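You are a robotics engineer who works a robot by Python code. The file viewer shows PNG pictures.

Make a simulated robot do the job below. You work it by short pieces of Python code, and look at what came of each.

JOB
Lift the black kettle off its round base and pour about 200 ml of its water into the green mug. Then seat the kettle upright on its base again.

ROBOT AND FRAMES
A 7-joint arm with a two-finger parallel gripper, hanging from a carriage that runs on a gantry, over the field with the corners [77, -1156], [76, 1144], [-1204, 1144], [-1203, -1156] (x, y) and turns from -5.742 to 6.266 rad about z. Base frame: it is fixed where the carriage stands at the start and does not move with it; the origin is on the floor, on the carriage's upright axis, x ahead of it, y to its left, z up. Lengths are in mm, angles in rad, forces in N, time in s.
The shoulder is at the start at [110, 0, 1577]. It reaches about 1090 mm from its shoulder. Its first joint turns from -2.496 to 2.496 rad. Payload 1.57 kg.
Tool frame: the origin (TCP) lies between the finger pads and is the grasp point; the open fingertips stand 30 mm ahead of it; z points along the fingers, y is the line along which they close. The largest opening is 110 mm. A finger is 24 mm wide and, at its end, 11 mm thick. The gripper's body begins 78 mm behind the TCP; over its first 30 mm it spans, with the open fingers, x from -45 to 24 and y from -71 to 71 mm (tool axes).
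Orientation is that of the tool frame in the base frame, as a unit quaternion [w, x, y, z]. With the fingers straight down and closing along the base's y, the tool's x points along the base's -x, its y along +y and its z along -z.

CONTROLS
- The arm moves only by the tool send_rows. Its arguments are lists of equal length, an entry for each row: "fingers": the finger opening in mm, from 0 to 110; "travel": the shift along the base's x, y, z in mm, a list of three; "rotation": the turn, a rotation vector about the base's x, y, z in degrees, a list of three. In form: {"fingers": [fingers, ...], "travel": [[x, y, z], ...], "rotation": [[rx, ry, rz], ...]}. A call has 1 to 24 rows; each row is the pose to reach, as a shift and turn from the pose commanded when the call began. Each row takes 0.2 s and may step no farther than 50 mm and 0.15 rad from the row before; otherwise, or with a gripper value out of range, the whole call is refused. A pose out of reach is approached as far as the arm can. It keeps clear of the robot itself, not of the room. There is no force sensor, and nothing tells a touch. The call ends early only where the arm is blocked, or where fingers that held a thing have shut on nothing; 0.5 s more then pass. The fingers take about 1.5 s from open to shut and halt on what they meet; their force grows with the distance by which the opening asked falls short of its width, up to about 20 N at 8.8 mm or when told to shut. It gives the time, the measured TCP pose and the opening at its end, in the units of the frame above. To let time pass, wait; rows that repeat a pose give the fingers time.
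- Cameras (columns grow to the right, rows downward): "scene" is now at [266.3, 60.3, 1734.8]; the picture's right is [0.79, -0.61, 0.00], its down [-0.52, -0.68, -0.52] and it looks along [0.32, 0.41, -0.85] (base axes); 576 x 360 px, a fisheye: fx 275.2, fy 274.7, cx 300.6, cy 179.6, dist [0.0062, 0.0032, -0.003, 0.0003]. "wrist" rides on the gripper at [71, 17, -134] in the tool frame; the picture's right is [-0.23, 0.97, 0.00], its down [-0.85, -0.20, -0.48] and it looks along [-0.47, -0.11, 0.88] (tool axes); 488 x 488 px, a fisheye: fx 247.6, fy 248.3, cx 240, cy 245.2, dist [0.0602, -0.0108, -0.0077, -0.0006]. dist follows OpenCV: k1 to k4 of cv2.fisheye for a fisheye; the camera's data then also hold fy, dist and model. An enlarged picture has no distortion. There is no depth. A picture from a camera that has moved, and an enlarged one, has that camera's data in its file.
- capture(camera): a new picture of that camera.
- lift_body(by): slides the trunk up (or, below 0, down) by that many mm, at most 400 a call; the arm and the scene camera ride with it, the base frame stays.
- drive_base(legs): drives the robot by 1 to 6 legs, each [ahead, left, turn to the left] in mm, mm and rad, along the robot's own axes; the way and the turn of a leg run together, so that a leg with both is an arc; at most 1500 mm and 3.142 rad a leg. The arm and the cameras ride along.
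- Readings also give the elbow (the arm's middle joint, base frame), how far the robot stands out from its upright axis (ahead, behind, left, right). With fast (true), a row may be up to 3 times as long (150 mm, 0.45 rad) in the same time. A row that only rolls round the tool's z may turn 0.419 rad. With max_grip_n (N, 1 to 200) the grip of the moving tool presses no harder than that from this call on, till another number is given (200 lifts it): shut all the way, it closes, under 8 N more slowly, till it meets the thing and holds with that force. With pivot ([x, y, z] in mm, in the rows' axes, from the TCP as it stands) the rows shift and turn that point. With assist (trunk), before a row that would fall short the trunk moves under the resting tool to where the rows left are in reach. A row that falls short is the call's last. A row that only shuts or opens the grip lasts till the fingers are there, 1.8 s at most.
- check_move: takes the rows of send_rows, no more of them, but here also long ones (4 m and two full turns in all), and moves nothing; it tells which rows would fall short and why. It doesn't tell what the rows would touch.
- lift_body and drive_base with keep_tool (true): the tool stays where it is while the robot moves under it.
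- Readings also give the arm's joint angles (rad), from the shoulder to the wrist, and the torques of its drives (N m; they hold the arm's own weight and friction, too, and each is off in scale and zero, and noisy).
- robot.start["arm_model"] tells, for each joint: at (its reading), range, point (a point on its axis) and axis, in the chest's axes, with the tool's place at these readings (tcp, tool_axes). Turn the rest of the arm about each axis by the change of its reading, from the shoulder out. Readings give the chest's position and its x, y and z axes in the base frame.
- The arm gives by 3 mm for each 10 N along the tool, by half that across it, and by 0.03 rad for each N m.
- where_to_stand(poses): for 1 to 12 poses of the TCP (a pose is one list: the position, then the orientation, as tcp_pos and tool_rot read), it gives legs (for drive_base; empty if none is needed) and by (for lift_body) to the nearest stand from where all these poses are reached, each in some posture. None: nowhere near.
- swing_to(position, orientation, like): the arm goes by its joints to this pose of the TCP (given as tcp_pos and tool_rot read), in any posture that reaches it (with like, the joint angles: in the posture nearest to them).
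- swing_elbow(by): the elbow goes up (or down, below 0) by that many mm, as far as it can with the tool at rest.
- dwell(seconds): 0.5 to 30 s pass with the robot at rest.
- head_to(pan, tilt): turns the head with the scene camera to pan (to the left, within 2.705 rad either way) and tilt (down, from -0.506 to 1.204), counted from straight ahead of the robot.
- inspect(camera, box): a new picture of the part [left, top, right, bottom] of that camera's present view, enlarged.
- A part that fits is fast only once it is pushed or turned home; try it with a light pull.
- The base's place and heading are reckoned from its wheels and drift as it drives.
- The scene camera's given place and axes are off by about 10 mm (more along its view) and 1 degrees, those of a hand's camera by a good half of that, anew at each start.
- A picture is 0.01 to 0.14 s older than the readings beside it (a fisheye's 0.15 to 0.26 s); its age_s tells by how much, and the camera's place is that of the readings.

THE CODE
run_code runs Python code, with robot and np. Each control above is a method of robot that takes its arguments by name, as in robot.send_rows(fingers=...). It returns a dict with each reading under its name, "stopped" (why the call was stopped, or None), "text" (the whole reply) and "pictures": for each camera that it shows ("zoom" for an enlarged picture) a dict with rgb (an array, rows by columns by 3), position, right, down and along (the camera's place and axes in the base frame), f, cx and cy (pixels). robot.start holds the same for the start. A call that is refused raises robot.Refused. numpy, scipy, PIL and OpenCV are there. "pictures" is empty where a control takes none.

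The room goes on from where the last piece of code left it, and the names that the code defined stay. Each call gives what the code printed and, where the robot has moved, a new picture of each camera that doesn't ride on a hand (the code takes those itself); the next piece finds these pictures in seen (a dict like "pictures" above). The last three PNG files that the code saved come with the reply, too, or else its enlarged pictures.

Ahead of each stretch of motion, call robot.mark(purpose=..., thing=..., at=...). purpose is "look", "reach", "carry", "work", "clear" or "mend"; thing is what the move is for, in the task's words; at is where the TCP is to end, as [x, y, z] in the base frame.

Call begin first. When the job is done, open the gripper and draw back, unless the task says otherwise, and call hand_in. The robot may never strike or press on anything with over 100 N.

Request:
begin()

```text
The code runs in /workdir/runs/start0.
time_s: 0.0
tcp_pos: [779.3, 106.1, 1000.6]
tool_rot: [0.0, 0.0, 1.0, 0.0]
gripper_width: 110.1
joint angles: [-0.155, 0.468, 0.0, 0.019, 0.0, -0.494, 0.155]
joint torques: [0.26, 22.21, 1.78, 3.43, -0.35, 0.0, -0.22]
elbow: [574.0, 71.6, 1338.4]
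trunk travel left (down, up): [-430.0, 165.0]
robot x, y, heading: [-5.5, -0.7, 0.002]
stands out: [837.0, 140.0, 176.0, 100.0]
chest position: [-0.2, -1.4, 1492.3]
chest axes: [[1.0, 0.0, 0.0], [0.0, 1.0, 0.0], [0.0, 0.0, 1.0]]
head pan, tilt: [0.916, 1.023]
at 0 s; pictures: scene
```

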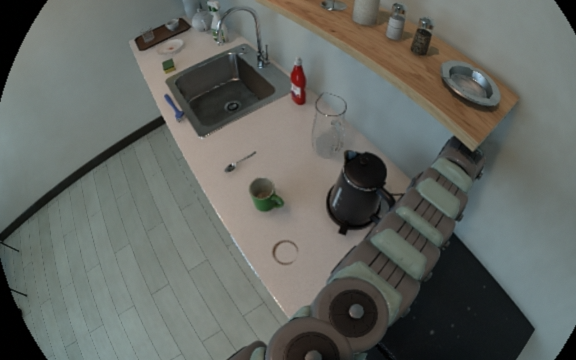

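```python
from PIL import Image
import json
s=robot.start
for k,v in s.items():
    if k!='pictures': print(k, v)
for k,p in s['pictures'].items():
    print(k,{a:b for a,b in p.items() if a!='rgb'})
w=robot.capture(camera='wrist')
print(w['text'])
pw=w['pictures']['wrist']
print({a:b for a,b in pw.items() if a!='rgb'})
Image.fromarray(pw['rgb']).resize((976,976),Image.LANCZOS).save('w0.png')
z=robot.inspect(camera='scene',box=[230,110,420,270])
pz=z['pictures']['zoom']
print({a:b for a,b in pz.items() if a!='rgb'},pz['rgb'].shape)
Image.fromarray(pz['rgb']).save('z0.png')
Image.fromarray(s['pictures']['scene']['rgb']).resize((1440,900),Image.LANCZOS).save('s0.png')
```

```text
stopped None
text time_s: 0.0
tcp_pos: [779.3, 106.1, 1000.6]
tool_rot: [0.0, 0.0, 1.0, 0.0]
gripper_width: 110.1
joint angles: [-0.155, 0.468, 0.0, 0.019, 0.0, -0.494, 0.155]
joint torques: [0.26, 22.21, 1.78, 3.43, -0.35, 0.0, -0.22]
elbow: [574.0, 71.6, 1338.4]
trunk travel left (down, up): [-430.0, 165.0]
robot x, y, heading: [-5.5, -0.7, 0.002]
stands out: [837.0, 140.0, 176.0, 100.0]
chest position: [-0.2, -1.4, 1492.3]
chest axes: [[1.0, 0.0, 0.0], [0.0, 1.0, 0.0], [0.0, 0.0, 1.0]]
head pan, tilt: [0.916, 1.023]
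time_s 0.0
tcp_pos [779.3, 106.1, 1000.6]
tool_rot [0.0, 0.0, 1.0, 0.0]
gripper_width 110.1
joint angles [-0.155, 0.468, 0.0, 0.019, 0.0, -0.494, 0.155]
joint torques [0.26, 22.21, 1.78, 3.43, -0.35, 0.0, -0.22]
elbow [574.0, 71.6, 1338.4]
trunk travel left (down, up) [-430.0, 165.0]
robot x, y, heading [-5.5, -0.7, 0.002]
stands out [837.0, 140.0, 176.0, 100.0]
chest position [-0.2, -1.4, 1492.3]
chest axes [[1.0, 0.0, 0.0], [0.0, 1.0, 0.0], [0.0, 0.0, 1.0]]
head pan, tilt [0.916, 1.023]
arm_model {'at': [-0.15586, 0.46792, 0.00017, 0.01972, 0.0007, -0.49393, 0.15551], 'range': [[-2.46091, 2.46091], [-0.41888, 0.64577], [-0.62832, 0.62832], [-0.29671, 0.64577], [-2.86234, 2.86234], [-0.68068, 0.68068], [-3.00197, 3.00197]], 'point': [[110.0, 0.0, 85.0], [190.9, 12.7, -96.8], [317.8, 32.6, -118.4], [572.8, 72.6, -154.0], [636.9, 82.6, -159.8], [779.4, 105.0, -258.1], [779.4, 105.0, -318.1]], 'axis': [[0.0, 0.0, -1.0], [0.4656, -2.9637, 0.0], [-0.328, -0.0515, -1.9722], [0.6191, -3.9518, 0.0003], [0.9841, 0.1542, -0.0879], [0.4641, -2.9639, -0.0017], [0.0007, 0.0007, -1.0]], 'slides': [False, False, False, False, False, False, False], 'tcp': [779.5, 105.1, -491.1], 'tool_axes': [[-1.0, 0.0001, -0.0007], [0.0001, 1.0, 0.0007], [0.0007, 0.0007, -1.0]]}
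scene {'position': array([ 266.3,   60.3, 1734.8]), 'right': array([ 0.7934, -0.6087,  0.    ]), 'down': array([-0.5198, -0.6774, -0.5205]), 'along': array([ 0.3168,  0.4129, -0.8539]), 'f': 275.2, 'cx': 300.6, 'cy': 179.6, 'fy': 274.7, 'dist': array([ 0.0062,  0.0032, -0.003 ,  0.0003]), 'model': 'fisheye', 'age_s': 0.207}
wrist {'position': array([ 706.9,  121.9, 1134.6]), 'right': array([0.2265, 0.974 , 0.0013]), 'down': array([ 0.8552, -0.1994,  0.4784]), 'along': array([ 0.4662, -0.1073, -0.8781]), 'f': 247.6, 'cx': 240.0, 'cy': 245.2, 'fy': 248.3, 'dist': array([ 0.0602, -0.0108, -0.0077, -0.0006]), 'model': 'fisheye', 'age_s': 0.227}
taken
{'position': array([ 706.9,  121.9, 1134.6]), 'right': array([0.2265, 0.974 , 0.0013]), 'down': array([ 0.8552, -0.1994,  0.4784]), 'along': array([ 0.4662, -0.1073, -0.8781]), 'f': 247.6, 'cx': 240.0, 'cy': 245.2, 'fy': 248.3, 'dist': array([ 0.0602, -0.0108, -0.0077, -0.0006]), 'model': 'fisheye', 'age_s': 0.227}
{'position': array([ 266.3,   60.3, 1734.8]), 'right': array([ 0.7934, -0.6087,  0.    ]), 'down': array([-0.5198, -0.6774, -0.5205]), 'along': array([ 0.3168,  0.4129, -0.8539]), 'f': 764.5, 'cx': 208.0, 'cy': 254.0, 'age_s': 0.207} (576, 576, 3)
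at 0 s; pictures: w0.png, z0.png, s0.png
```

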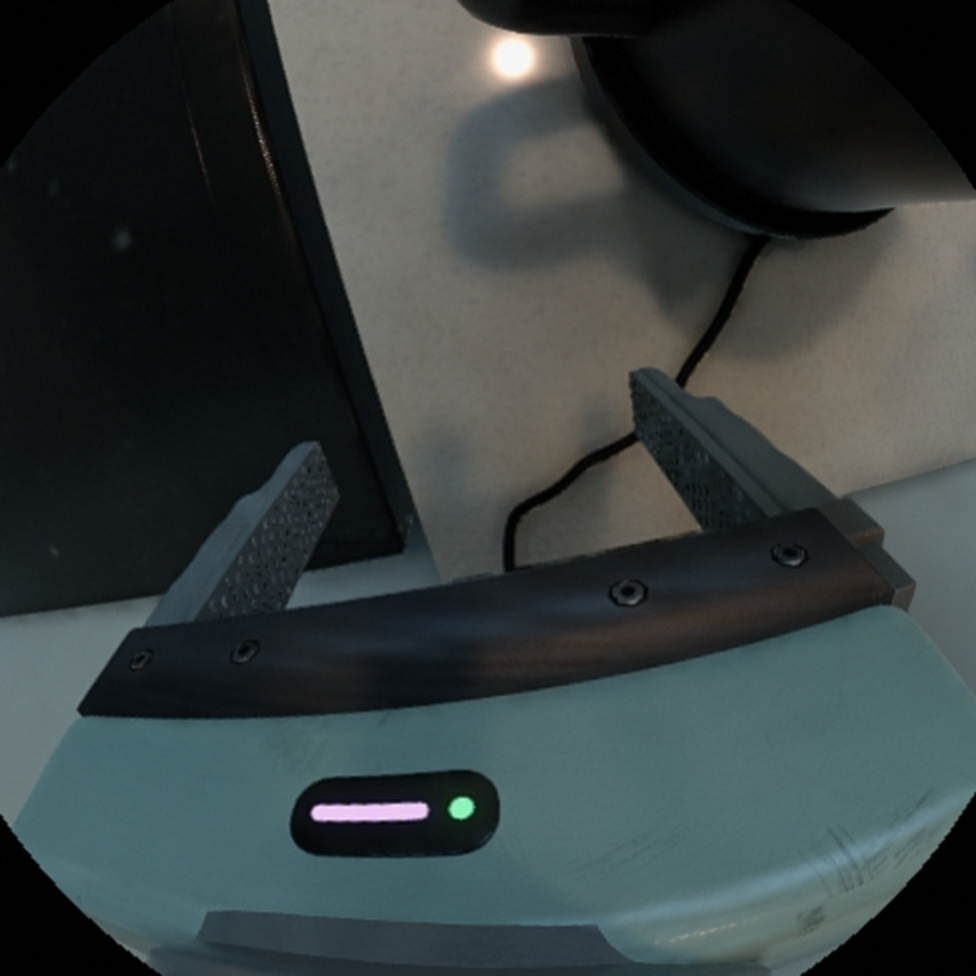

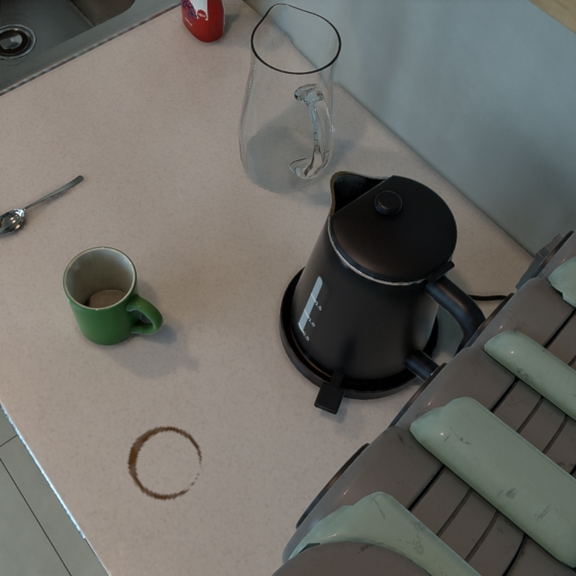

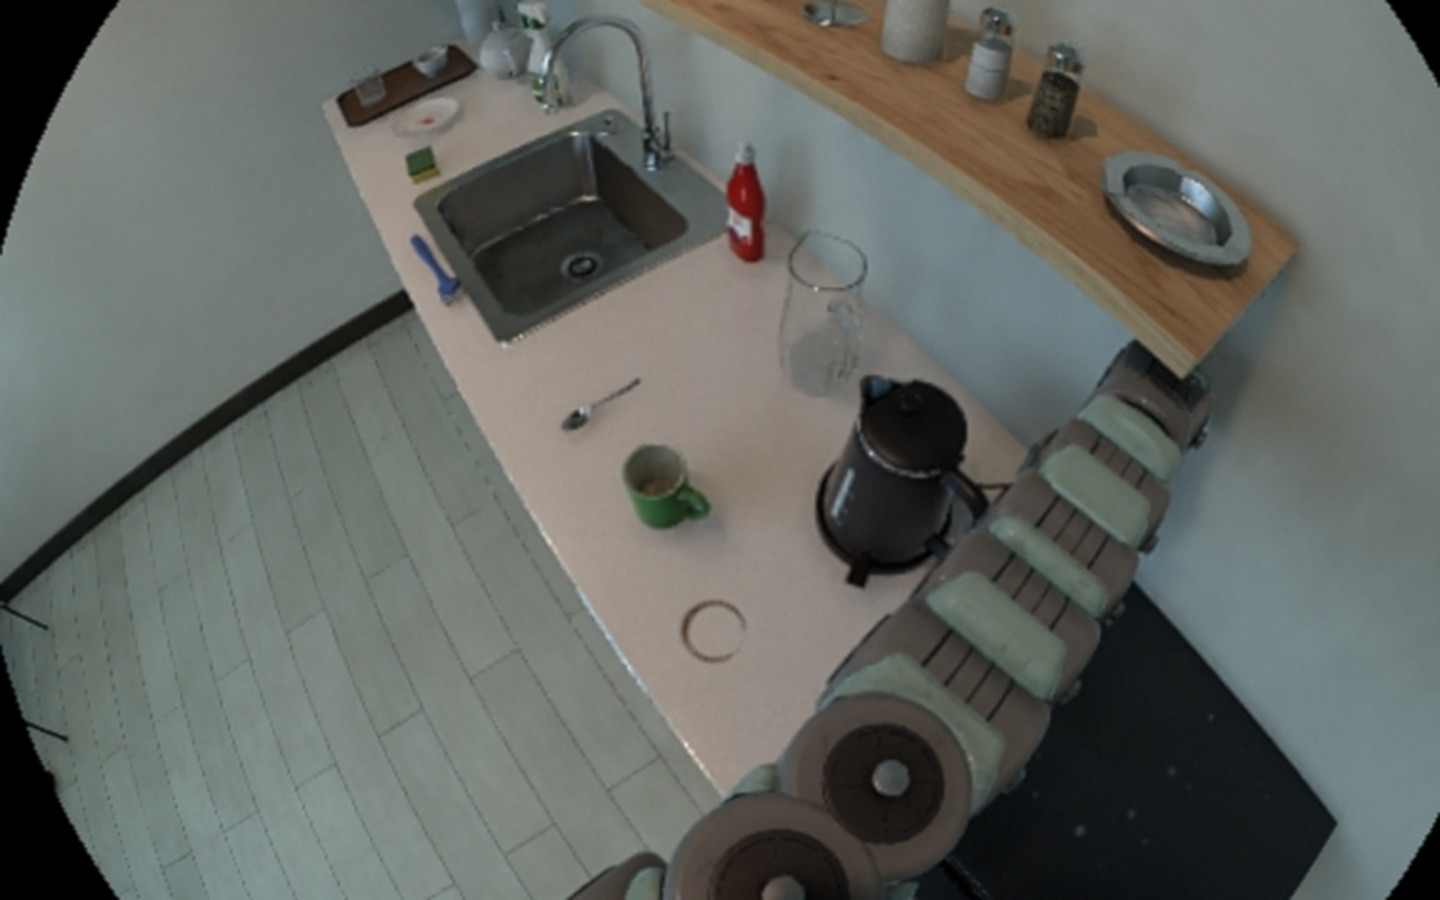

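```python
import cv2
from scipy.spatial.transform import Rotation as Rot
PICS={}
def zoom(cam,box,name,scale=1):
    z=robot.inspect(camera=cam,box=box)
    p=z['pictures']['zoom']; PICS[name]=p
    im=Image.fromarray(p['rgb'])
    if scale!=1: im=im.resize((int(im.width*scale),int(im.height*scale)),Image.LANCZOS)
    im.save(name+'.png')
    print(name,{a:b for a,b in p.items() if a!='rgb'},p['rgb'].shape)
    return p
PICS['s0']=s['pictures']['scene'];PICS['w0']=pw;PICS['z0']=pz
zoom('scene',[315,145,411,241],'k0',2)
zoom('scene',[240,168,294,222],'m0',2)
zoom('wrist',[200,0,488,288],'wz0',2)
```

```text
k0 {'position': array([ 266.3,   60.3, 1734.8]), 'right': array([ 0.7934, -0.6087,  0.    ]), 'down': array([-0.5198, -0.6774, -0.5205]), 'along': array([ 0.3168,  0.4129, -0.8539]), 'f': 1519.6, 'cx': -79.5, 'cy': 206.7, 'age_s': 0.207} (576, 576, 3)
m0 {'position': array([ 266.3,   60.3, 1734.8]), 'right': array([ 0.7934, -0.6087,  0.    ]), 'down': array([-0.5198, -0.6774, -0.5205]), 'along': array([ 0.3168,  0.4129, -0.8539]), 'f': 2148.8, 'cx': 556.1, 'cy': 164.0, 'age_s': 0.207} (576, 576, 3)
wz0 {'position': array([ 706.9,  121.9, 1134.6]), 'right': array([0.2265, 0.974 , 0.0013]), 'down': array([ 0.8552, -0.1994,  0.4784]), 'along': array([ 0.4662, -0.1073, -0.8781]), 'f': 203.7, 'cx': 51.0, 'cy': 436.6, 'age_s': 0.227} (488, 488, 3)
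at 0 s; pictures: k0.png, m0.png, wz0.png
```

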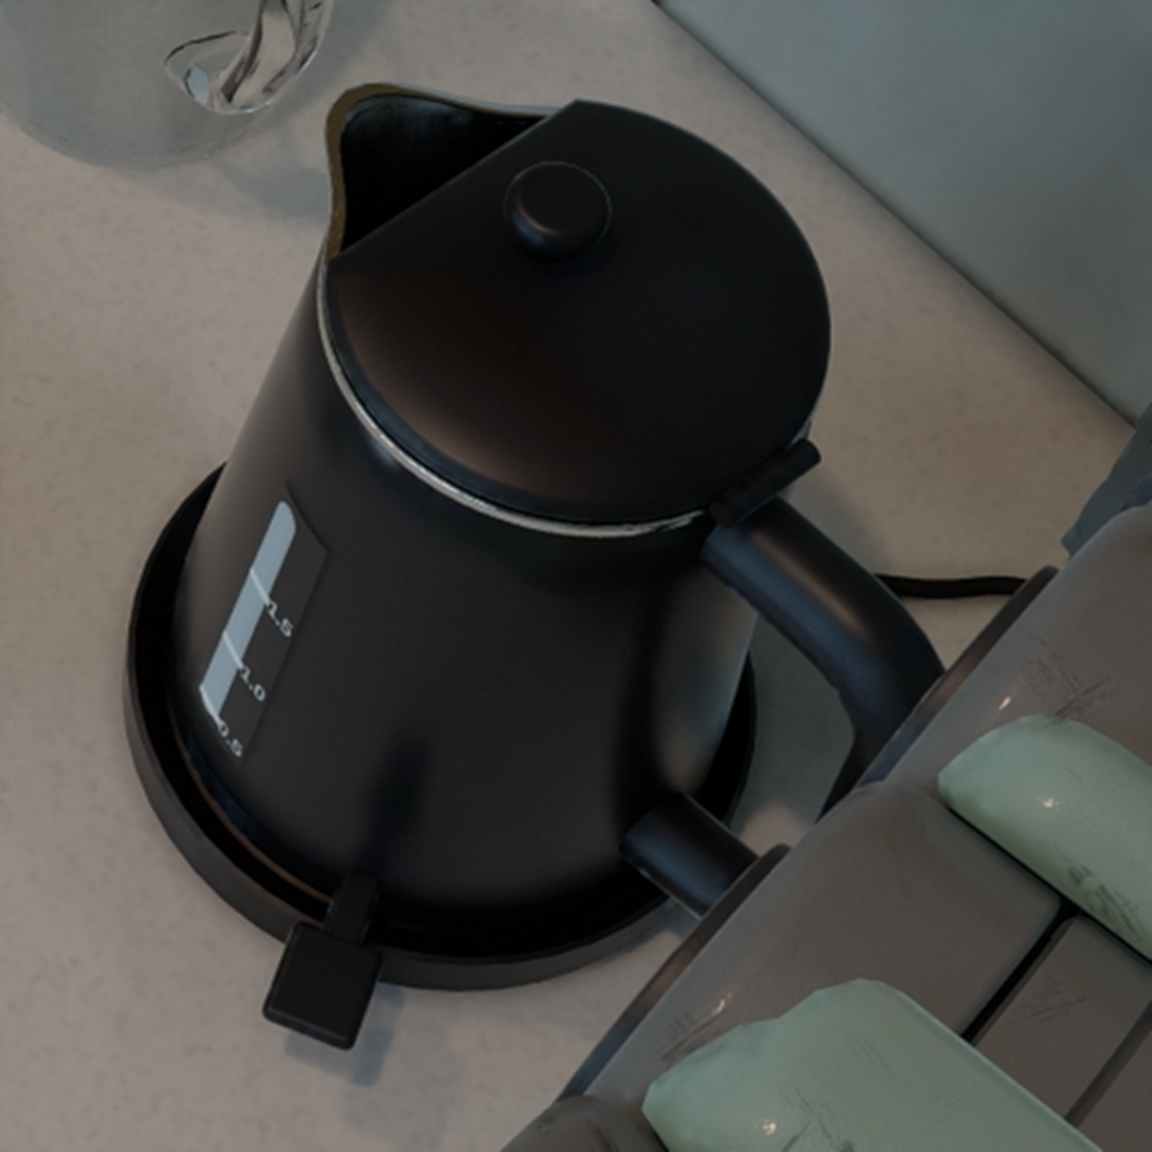

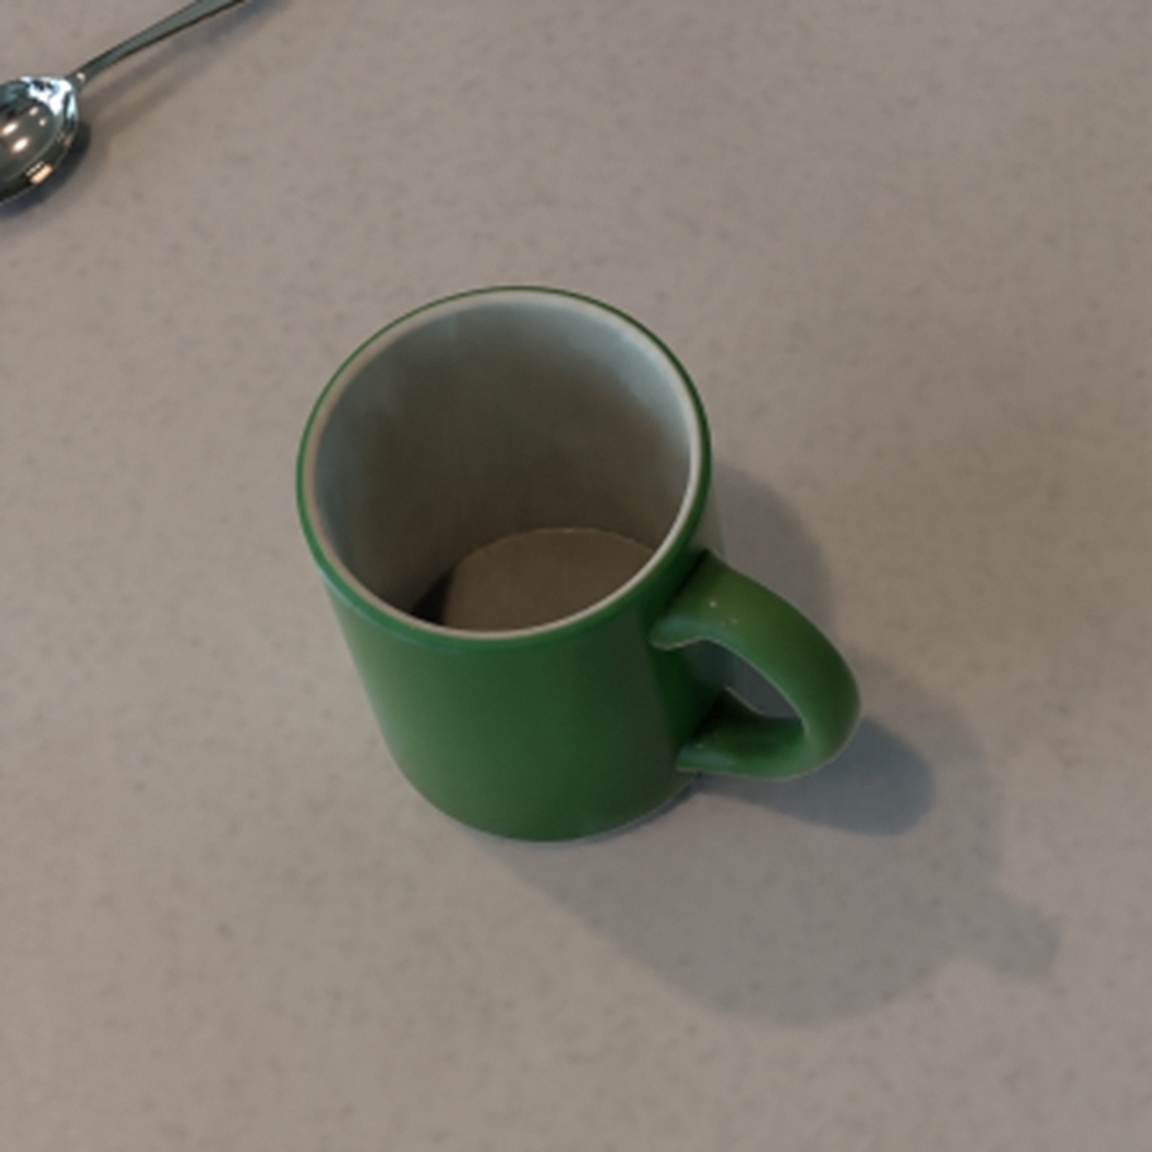

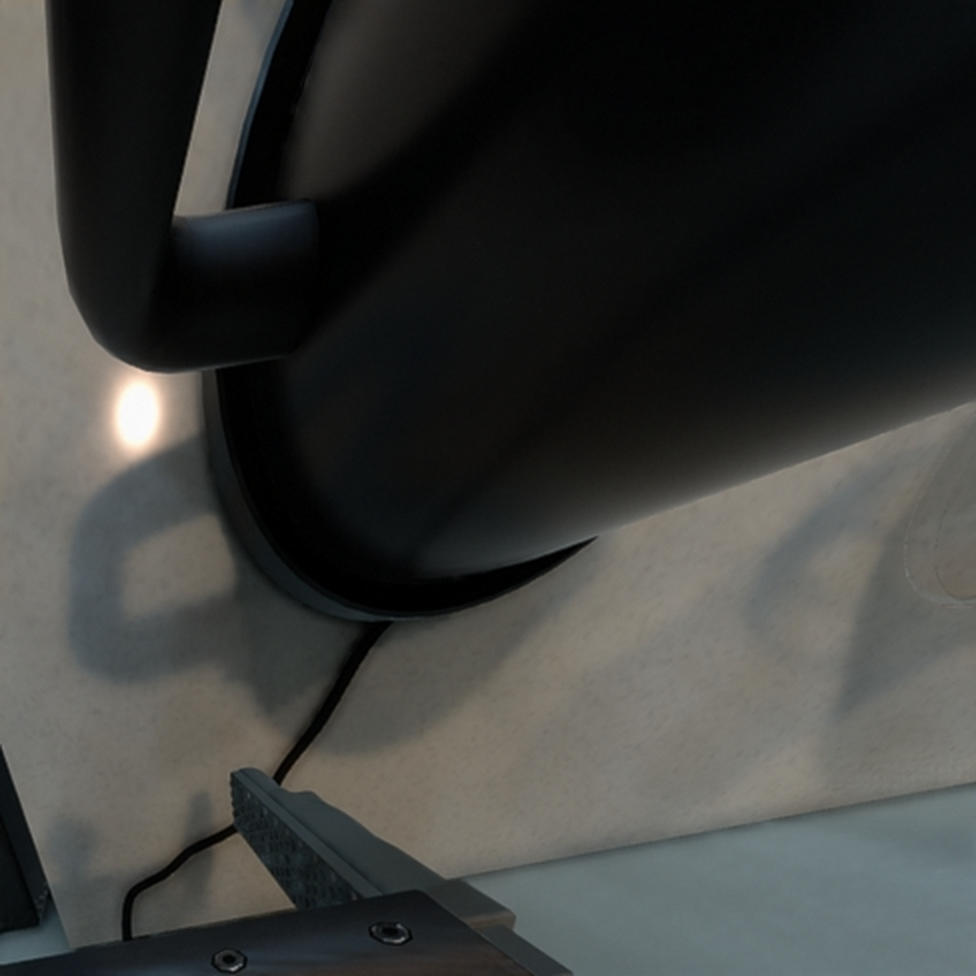

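```python
def ray(p,u,v):
    x=(u-p['cx'])/p['f']; y=(v-p['cy'])/p.get('fy',p['f'])
    if p.get('model')=='fisheye':
        td=np.hypot(x,y); k=p['dist']; t=td
        for i in range(30):
            g=t*(1+k[0]*t**2+k[1]*t**4+k[2]*t**6+k[3]*t**8)-td
            dg=1+3*k[0]*t**2+5*k[1]*t**4+7*k[2]*t**6+9*k[3]*t**8
            t-=g/dg
        sc=np.sin(t)/td if td>1e-9 else 1
        d=np.array([x*sc,y*sc,np.cos(t)])
    else: d=np.array([x,y,1.])
    d=d[0]*np.array(p['right'])+d[1]*np.array(p['down'])+d[2]*np.array(p['along'])
    return np.array(p['position'],float),d/np.linalg.norm(d)
def proj(p,P):
    P=np.atleast_2d(P)-np.array(p['position'])
    x=P@p['right'];y=P@p['down'];z=P@p['along']
    if p.get('model')=='fisheye':
        r=np.hypot(x,y);t=np.arctan2(r,z);k=p['dist']
        td=t*(1+k[0]*t**2+k[1]*t**4+k[2]*t**6+k[3]*t**8)
        return np.c_[p['cx']+p['f']*td*x/r,p['cy']+p['fy']*td*y/r]
    return np.c_[p['cx']+p['f']*x/z,p['cy']+p.get('fy',p['f'])*y/z]
def onz(p,u,v,z):
    o,d=ray(p,u,v); return o+d*(z-o[2])/d[2]
def tri(rs):
    A=np.zeros((3,3));b=np.zeros(3)
    for o,d in rs:
        M=np.eye(3)-np.outer(d,d);A+=M;b+=M@o
    P=np.linalg.solve(A,b)
    return P,[float(np.linalg.norm(np.cross(P-o,d))) for o,d in rs]
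np.set_printoptions(precision=3,suppress=True,linewidth=160)
def gam(rgb,g=0.55): return (255*(rgb/255.)**g).astype(np.uint8)
def save(p,name,scale=2,g=1.0):
    im=Image.fromarray(gam(p['rgb'],g)); im.resize((int(im.width*scale),int(im.height*scale)),Image.LANCZOS).save(name+'.png')
p=zoom('scene',[322,180,358,216],'g0',2)
p=zoom('wrist',[150,0,450,150],'wz1',2); save(p,'wz1',2,0.5)
save(PICS['k0'],'k0g',2,0.55)
print(tri([ray(PICS['k0'],655/2,815/2),ray(PICS['wz0'],320/2,270/2)]))
```

```text
g0 {'position': array([ 266.3,   60.3, 1734.8]), 'right': array([ 0.793, -0.609,  0.   ]), 'down': array([-0.52 , -0.677, -0.52 ]), 'along': array([ 0.317,  0.413, -0.854]), 'f': 2148.8, 'cx': -24.4, 'cy': 141.3, 'age_s': 0.207} (576, 576, 3)
wz1 {'position': array([ 706.9,  121.9, 1134.6]), 'right': array([0.227, 0.974, 0.001]), 'down': array([ 0.855, -0.199,  0.478]), 'along': array([ 0.466, -0.107, -0.878]), 'f': 181.0, 'cx': 99.5, 'cy': 388.1, 'age_s': 0.227} (488, 488, 3)
(array([641.76 , 190.58 , 982.255]), [0.5268241960509255, 0.5268241960509367])
at 0 s; pictures: g0.png, wz1.png, k0g.png
```

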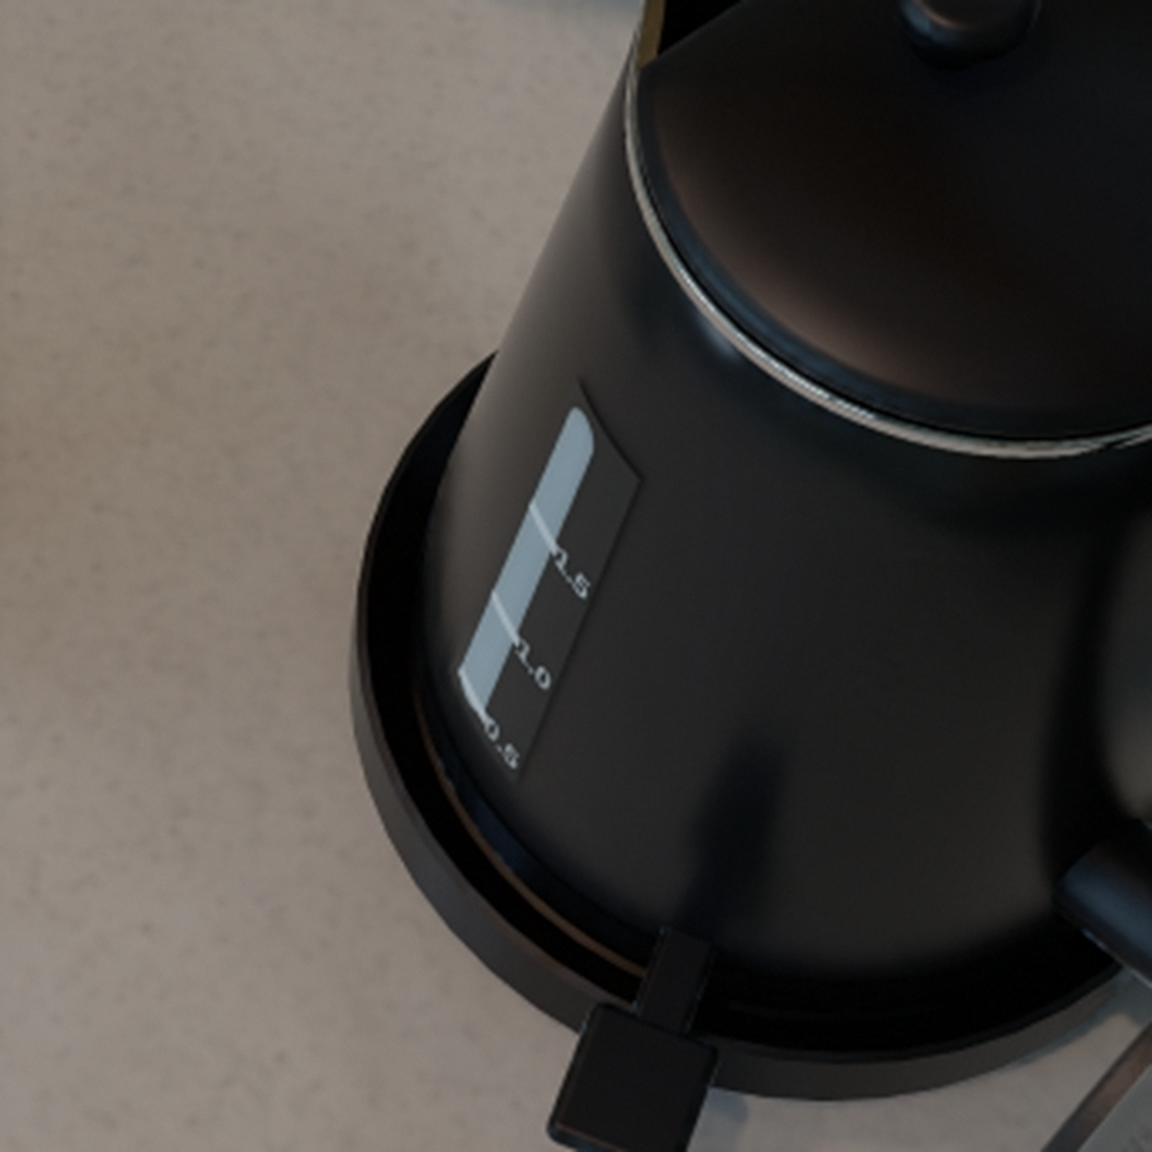

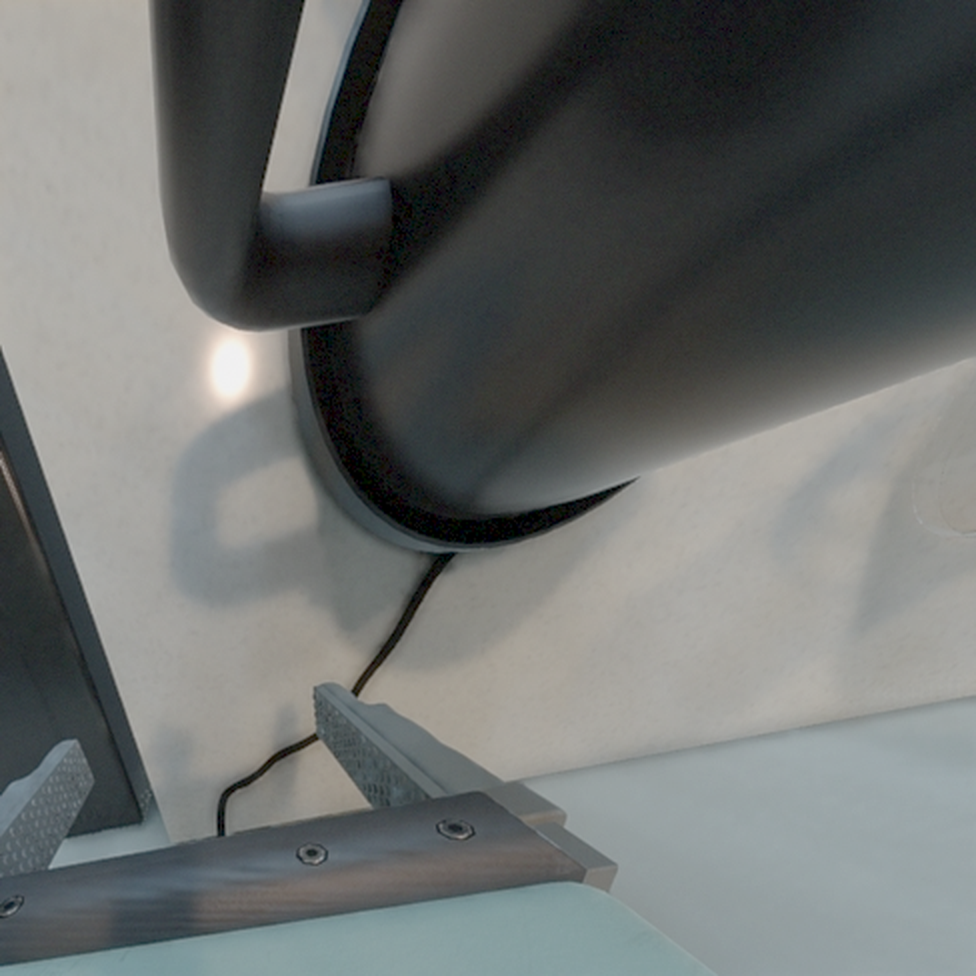

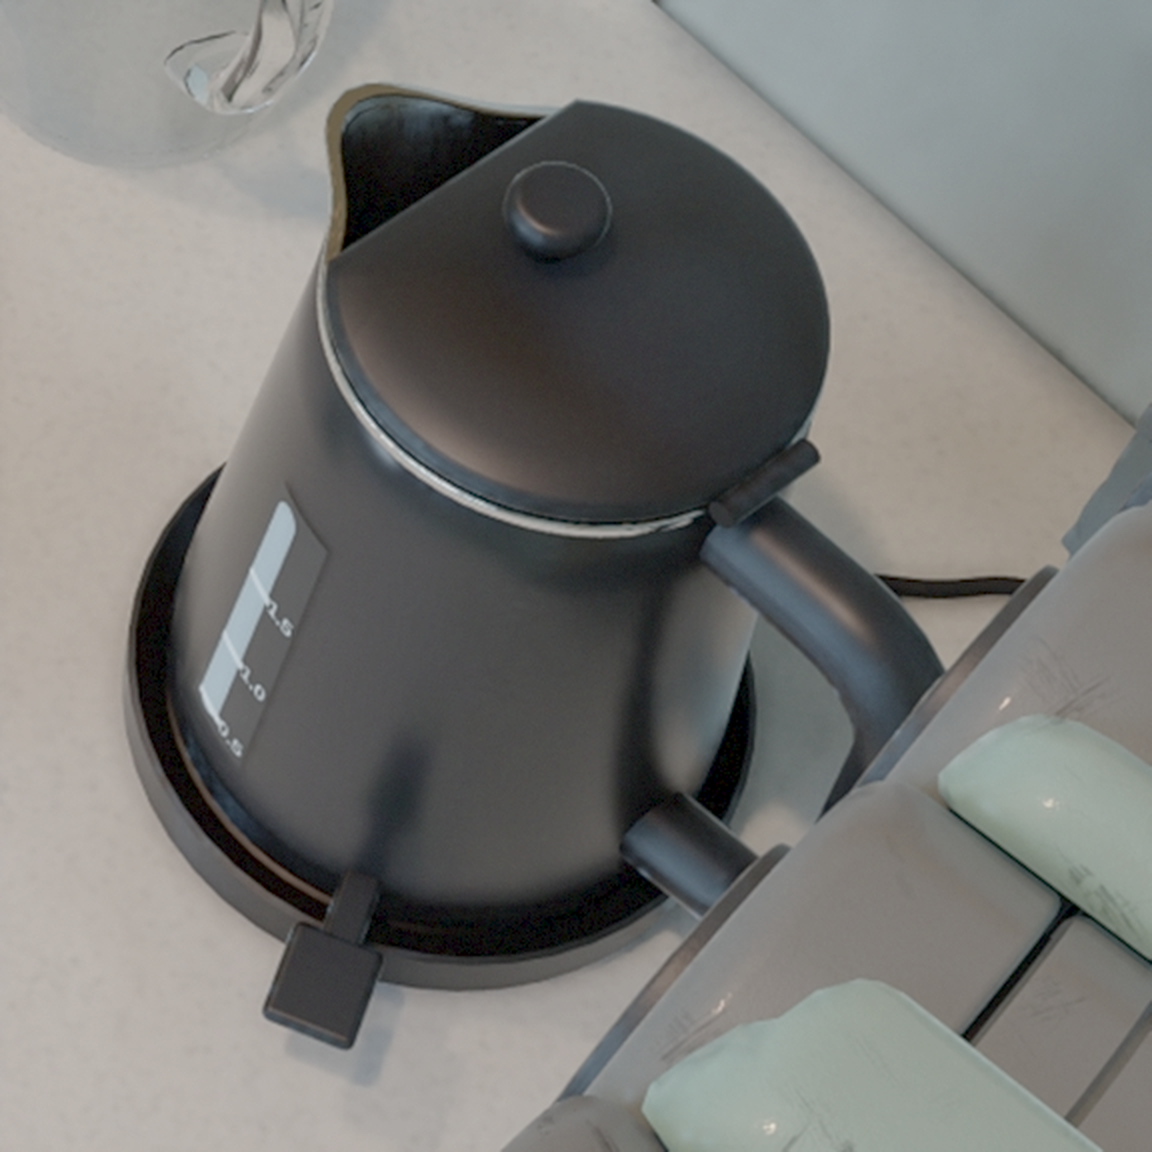

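```python
from scipy.optimize import least_squares
def circ_res(p,pts,c,r,z,sc=2):
    P=np.array([onz(p,(u+.5)/sc-.5,(v+.5)/sc-.5,z) for u,v in pts]); return np.hypot(P[:,0]-c[0],P[:,1]-c[1])-r
bk=[(222,463),(170,520),(140,580),(130,650),(138,720),(170,795),(220,860),(285,915),(390,957),(470,964),(560,950),(640,915),(745,790),(756,720),(752,660)]
bw=[(293,0),(262,80),(240,160),(215,375),(222,440),(250,520),(300,580),(350,606),(400,614),(470,606),(540,577),(597,538)]
f=lambda x:np.r_[circ_res(PICS['k0'],bk,x[:2],x[2],x[3]),circ_res(PICS['wz0'],bw,x[:2],x[2],x[3])]
r=least_squares(f,[650,280,90,920]);print('base',r.x,r.fun)
zb=r.x[3]; cb=r.x[:2]
rim=[(318,300),(325,360),(355,415),(400,462),(460,502),(530,529),(600,537),(660,532),(700,520),(812,420)]
for z in [1080,1100,1120,1140]:
    r=least_squares(lambda x:circ_res(PICS['k0'],rim,x[:2],x[2],z),[650,280,60]);print(z,r.x,np.abs(r.fun).max(), onz(PICS['k0'],345/2,92/2,z),onz(PICS['k0'],765/2,483/2,z))
mr=[(520,286),(420,305),(340,370),(297,470),(310,545),(370,615),(480,648),(600,620),(680,550),(712,460),(690,375),(620,310)]
mb=[(400,775),(440,812),(490,834),(550,841),(610,832),(660,808),(690,782)]
for z in [880,890,900,910]:
    r=least_squares(lambda x:np.r_[circ_res(PICS['m0'],mr,x[:2],x[2],x[3]),circ_res(PICS['m0'],mb,x[:2],x[4],z+2)],[450,480,40,1000,40]);print(z,r.x,np.abs(r.fun).max())
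for z in [880,900,920]:
    print('wall line',z,onz(PICS['k0'],655/2,0,z),onz(PICS['k0'],1135/2,425/2,z),onz(PICS['wz0'],470/2,877/2,z),onz(PICS['wz0'],975/2,782/2,z))
    print('cable',onz(PICS['k0'],880/2,583/2,z),onz(PICS['k0'],1020/2,585/2,z),onz(PICS['wz0'],380/2,625/2,z),onz(PICS['wz0'],310/2,735/2,z),onz(PICS['wz0'],278/2,778/2,z),onz(PICS['wz0'],230/2,830/2,z))
```

```text
base [638.948 264.209  88.056 950.031] [ 4.505  3.116  2.268  0.726 -0.113 -1.139 -1.572 -0.943 -1.472 -2.29  -2.689 -1.954  1.254  1.824  3.036 -1.677 -0.615  0.037  3.115  3.981  3.794  2.026
 -0.031 -1.875 -3.246 -4.382 -5.685]
1080 [675.973 286.179  65.052] 0.5313421943516943 [ 678.875  374.721 1080.   ] [ 679.312  220.877 1080.   ]
1100 [663.461 279.28   63.065] 0.5151130432217812 [ 666.273  365.117 1100.   ] [ 666.697  215.972 1100.   ]
1120 [650.948 272.381  61.078] 0.4988838998512506 [ 653.672  355.514 1120.   ] [ 654.082  211.068 1120.   ]
1140 [638.435 265.482  59.091] 0.48265475523301404 [ 641.07  345.91 1140.  ] [ 641.467  206.163 1140.   ]
880 [430.357 476.691  42.055 976.795  40.753] 0.5309335295982365
890 [428.433 471.808  41.562 985.683  40.275] 0.524707763402084
900 [426.509 466.926  41.069 994.572  39.797] 0.5184819928891784
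910 [ 424.585  462.043   40.575 1003.46    39.319] 0.5122562259388062
wall line 880 [921.239 433.626 880.   ] [918.093 211.256 880.   ] [904.977 346.787 880.   ] [903.89  646.562 880.   ]
cable [807.509 221.981 880.   ] [842.337 194.351 880.   ] [728.63  269.783 880.   ] [778.338 233.959 880.   ] [800.628 214.563 880.   ] [829.393 182.193 880.   ]
wall line 900 [905.916 424.891 900.   ] [902.843 207.724 900.   ] [889.418 329.121 900.   ] [888.416 605.348 900.   ]
cable [794.846 218.198 900.   ] [828.86  191.215 900.   ] [726.923 258.166 900.   ] [772.727 225.157 900.   ] [793.265 207.284 900.   ] [819.77  177.457 900.   ]
wall line 920 [890.592 416.156 920.   ] [887.593 204.193 920.   ] [873.858 311.455 920.   ] [872.941 564.133 920.   ]
cable [782.184 214.415 920.   ] [815.382 188.078 920.   ] [725.216 246.549 920.   ] [767.115 216.354 920.   ] [785.902 200.005 920.   ] [810.148 172.72  920.   ]
at 0 s; pictures: none, as the robot has not moved
```

```python
for z in [900,910,920,930,940,950]:
    r1=least_squares(lambda x:circ_res(PICS['k0'],bk,x[:2],x[2],z),[650,280,90])
    r2=least_squares(lambda x:circ_res(PICS['wz0'],bw,x[:2],x[2],z),[650,280,90])
    print(z,r1.x,np.abs(r1.fun).max(),r2.x,np.abs(r2.fun).max())
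S=PICS['s0']
for nm,(u,v) in dict(edge1=(725,795),edge2=(570,580),edge3=(410,295),jug=(818,360),bottle=(747,252)).items():
    print(nm,onz(S,u/2.5,v/2.5,900))
for z in [1300,1350,1400]:
    print('shelf',z,onz(S,1195/2.5,355/2.5,z),onz(S,1297/2.5,240/2.5,z),onz(S,700/2.5,15/2.5,z))
for z in [800,850,900]:
    print('dark',z,onz(S,1336/2.5,823/2.5,z),onz(PICS['w0'],402/2,550/2,z),onz(PICS['w0'],235/2,0,z),onz(PICS['w0'],0,615/2,z))
print('counter end',onz(PICS['w0'],268/2,0,900),onz(PICS['w0'],440/2,580/2,900))
p=zoom('scene',[340,160,576,360],'r0',2); save(p,'r0',2,0.6)
p=zoom('scene',[400,60,540,200],'r1',2); save(p,'r1',2,0.7)
```

```text
900 [665.992 279.985  95.469] 1.1870969139202998 [623.855 293.115 105.347] 1.7952050526535857
910 [661.204 277.353  94.325] 1.1728767842007954 [627.395 285.817 100.856] 1.7186829730137703
920 [656.416 274.722  93.182] 1.158656650851114 [630.935 278.519  96.366] 1.6421610761103551
930 [651.628 272.09   92.038] 1.1444365153153484 [634.475 271.221  91.875] 1.5656393668137412
940 [646.84  269.459  90.895] 1.1302163786701982 [638.015 263.923  87.385] 1.489117185269933
950 [642.052 266.827  89.751] 1.115996236259008 [641.555 256.624  82.894] 1.412595232316093
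edge1 [264.317 108.353 900.   ]
edge2 [263.855 448.915 900.   ]
edge3 [ 276.902 1116.624  900.   ]
jug [757.171 529.934 900.   ]
bottle [820.166 795.313 900.   ]
shelf 1300 [ 829.853   95.382 1300.   ] [1185.92    91.396 1300.   ] [ 843.2    942.802 1300.   ]
shelf 1350 [ 765.047   91.348 1350.   ] [1080.168   87.82  1350.   ] [ 776.859  841.318 1350.   ]
shelf 1400 [ 700.241   87.314 1400.   ] [ 974.416   84.244 1400.   ] [ 710.518  739.834 1400.   ]
dark 800 [ 933.515 -634.654  800.   ] [924.681   5.002 800.   ] [487.095   6.256 800.   ] [ 923.96  -603.407  800.   ]
dark 850 [ 897.828 -597.483  850.   ] [892.138  22.47  850.   ] [519.941  23.537 850.   ] [ 891.524 -495.023  850.   ]
dark 900 [ 862.14  -560.311  900.   ] [859.594  39.939 900.   ] [552.787  40.818 900.   ] [ 859.089 -386.639  900.   ]
counter end [561.528  56.505 900.   ] [885.953  55.7   900.   ]
r0 {'position': array([ 266.3,   60.3, 1734.8]), 'right': array([ 0.793, -0.609,  0.   ]), 'down': array([-0.52 , -0.677, -0.52 ]), 'along': array([ 0.317,  0.413, -0.854]), 'f': 255.5, 'cx': 27.9, 'cy': 27.9, 'age_s': 0.207} (576, 576, 3)
r1 {'position': array([ 266.3,   60.3, 1734.8]), 'right': array([ 0.793, -0.609,  0.   ]), 'down': array([-0.52 , -0.677, -0.52 ]), 'along': array([ 0.317,  0.413, -0.854]), 'f': 628.1, 'cx': -237.7, 'cy': 459.7, 'age_s': 0.207} (576, 576, 3)
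at 0 s; pictures: r0.png, r1.png
```

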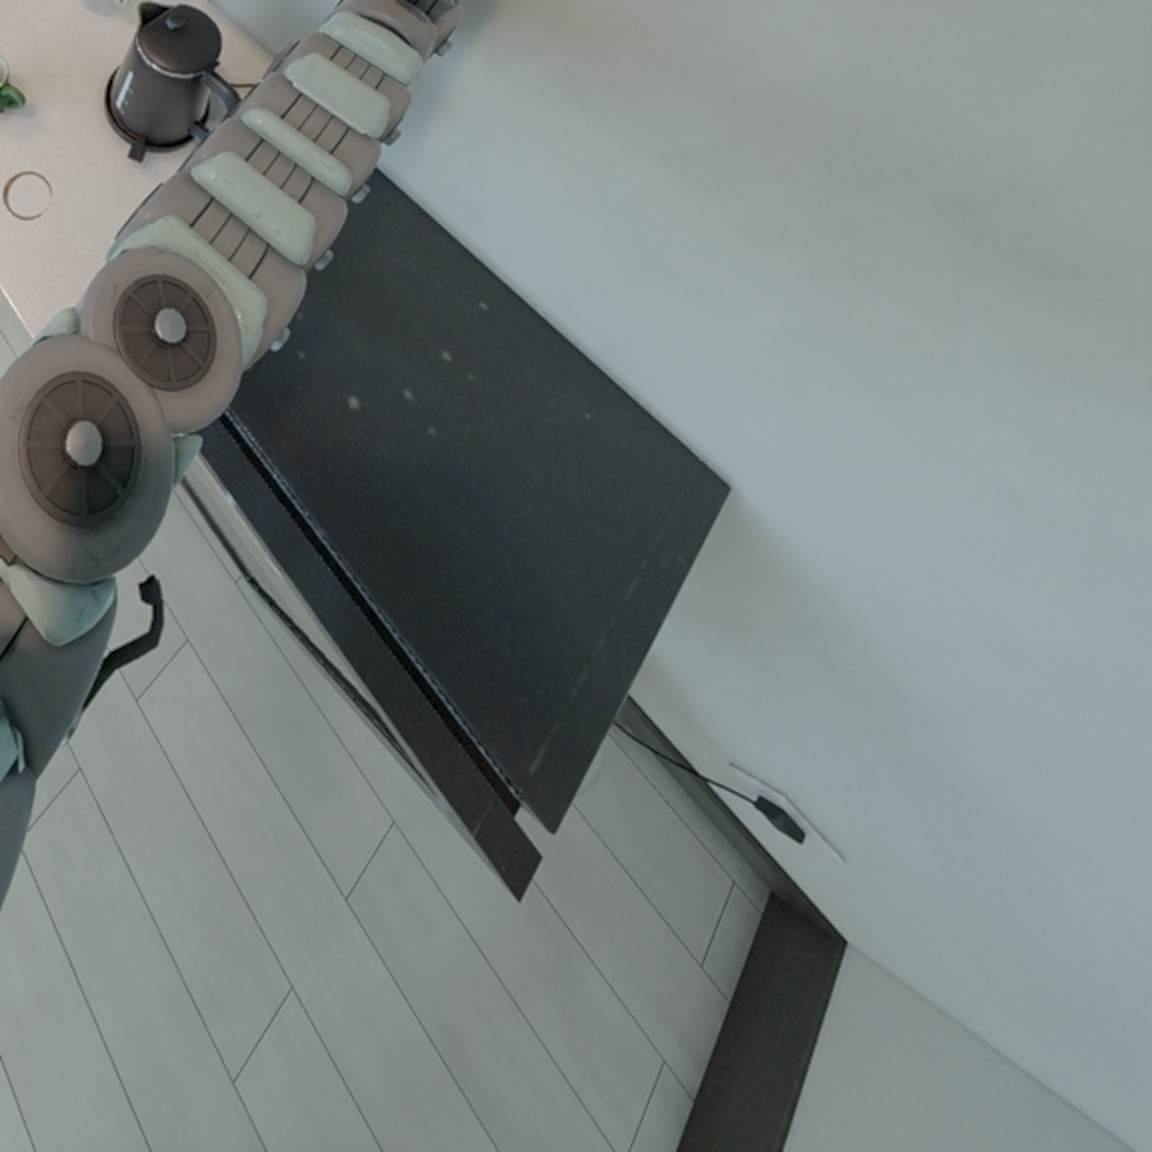

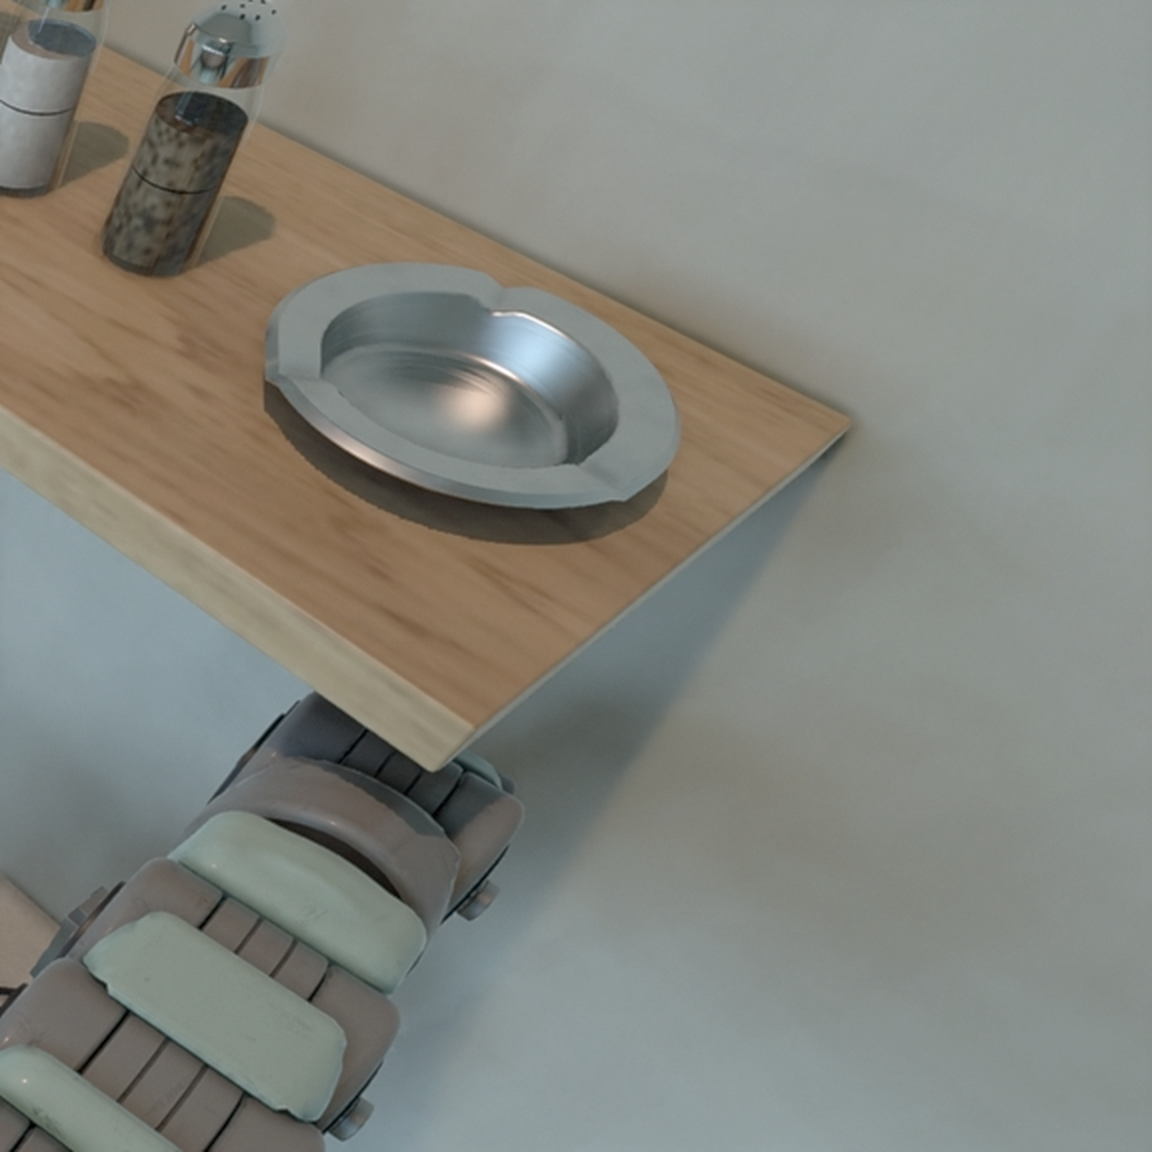

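```python
def onplane(p,u,v,P0,n):
    o,d=ray(p,u,v); return o+d*(np.dot(np.array(P0)-o,n))/np.dot(d,n)
K=PICS['k0']
for u,v in [(742,522),(800,568),(850,625),(885,680),(652,826),(730,885),(556,205)]:
    print((u,v),onplane(K,u/2,v/2,[653.5,0,0],[1,0,0]))
W=PICS['w0']
for u,v in [(630,375),(637,430),(703,530),(760,517)]:
    print('pad R',onplane(W,u/2,v/2,[0,106.1+55,0],[0,1,0])-s['tcp_pos'])
for u,v in [(318,445),(338,495),(287,610),(200,620)]:
    print('pad L',onplane(W,u/2,v/2,[0,106.1-55,0],[0,1,0])-s['tcp_pos'])
def Rq(q): return Rot.from_quat([q[1],q[2],q[3],q[0]])
def qR(R): q=R.as_quat(); return [float(q[3]),float(q[0]),float(q[1]),float(q[2])]
def toolR(pitch,yaw=0):
    a=np.radians(pitch)
    z=np.array([0,np.cos(a),-np.sin(a)]);x=np.array([0,np.sin(a),np.cos(a)]);y=np.cross(z,x)
    return Rot.from_rotvec([0,0,np.radians(yaw)])*Rot.from_matrix(np.c_[x,y,z])
for a in [20,45,65]:
    poses=[[640,70,1150]+qR(toolR(a)),[640,160,1085]+qR(toolR(a)),[640,160,1150]+qR(toolR(a)),[420,230,1160]+qR(toolR(a+10)),[420,320,1200]+qR(toolR(a+55)),[420,380,1210]+qR(toolR(a+80))]
    r=robot.where_to_stand(poses=poses);print(a,r['text'])
p=zoom('wrist',[290,160,430,300],'f0',2); save(p,'f0',2,0.6)
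p=zoom('wrist',[50,200,190,340],'f1',2); save(p,'f1',2,0.6)
```

```text
(742, 522) [ 653.5    211.452 1101.489]
(800, 568) [ 653.5    193.759 1104.367]
(850, 625) [ 653.5    176.778 1101.248]
(885, 680) [ 653.5    163.115 1094.226]
(652, 826) [653.5   194.319 953.073]
(730, 885) [653.5   167.586 961.866]
(556, 205) [ 653.5    287.369 1147.132]
pad R [-20.223  55.    -22.794]
pad R [ -0.696  55.    -21.316]
pad R [ 1.859 55.    37.919]
pad R [-19.428  55.     65.577]
pad L [-20.022 -55.    -22.617]
pad L [  0.713 -55.    -22.666]
pad L [  2.154 -55.     38.622]
pad L [-20.663 -55.     67.298]
20 legs: [[73.3, -150.0, 0.0]]
by: 100.0
45 legs: None
by: None
65 legs: [[0.0, 300.0, 0.0]]
by: 100.0
f0 {'position': array([ 706.9,  121.9, 1134.6]), 'right': array([0.227, 0.974, 0.001]), 'down': array([ 0.855, -0.199,  0.478]), 'along': array([ 0.466, -0.107, -0.878]), 'f': 640.3, 'cx': -131.0, 'cy': 295.5, 'age_s': 0.227} (488, 488, 3)
f1 {'position': array([ 706.9,  121.9, 1134.6]), 'right': array([0.227, 0.974, 0.001]), 'down': array([ 0.855, -0.199,  0.478]), 'along': array([ 0.466, -0.107, -0.878]), 'f': 631.9, 'cx': 617.2, 'cy': 160.4, 'age_s': 0.227} (488, 488, 3)
at 0 s; pictures: scene, f0.png, f1.png
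```

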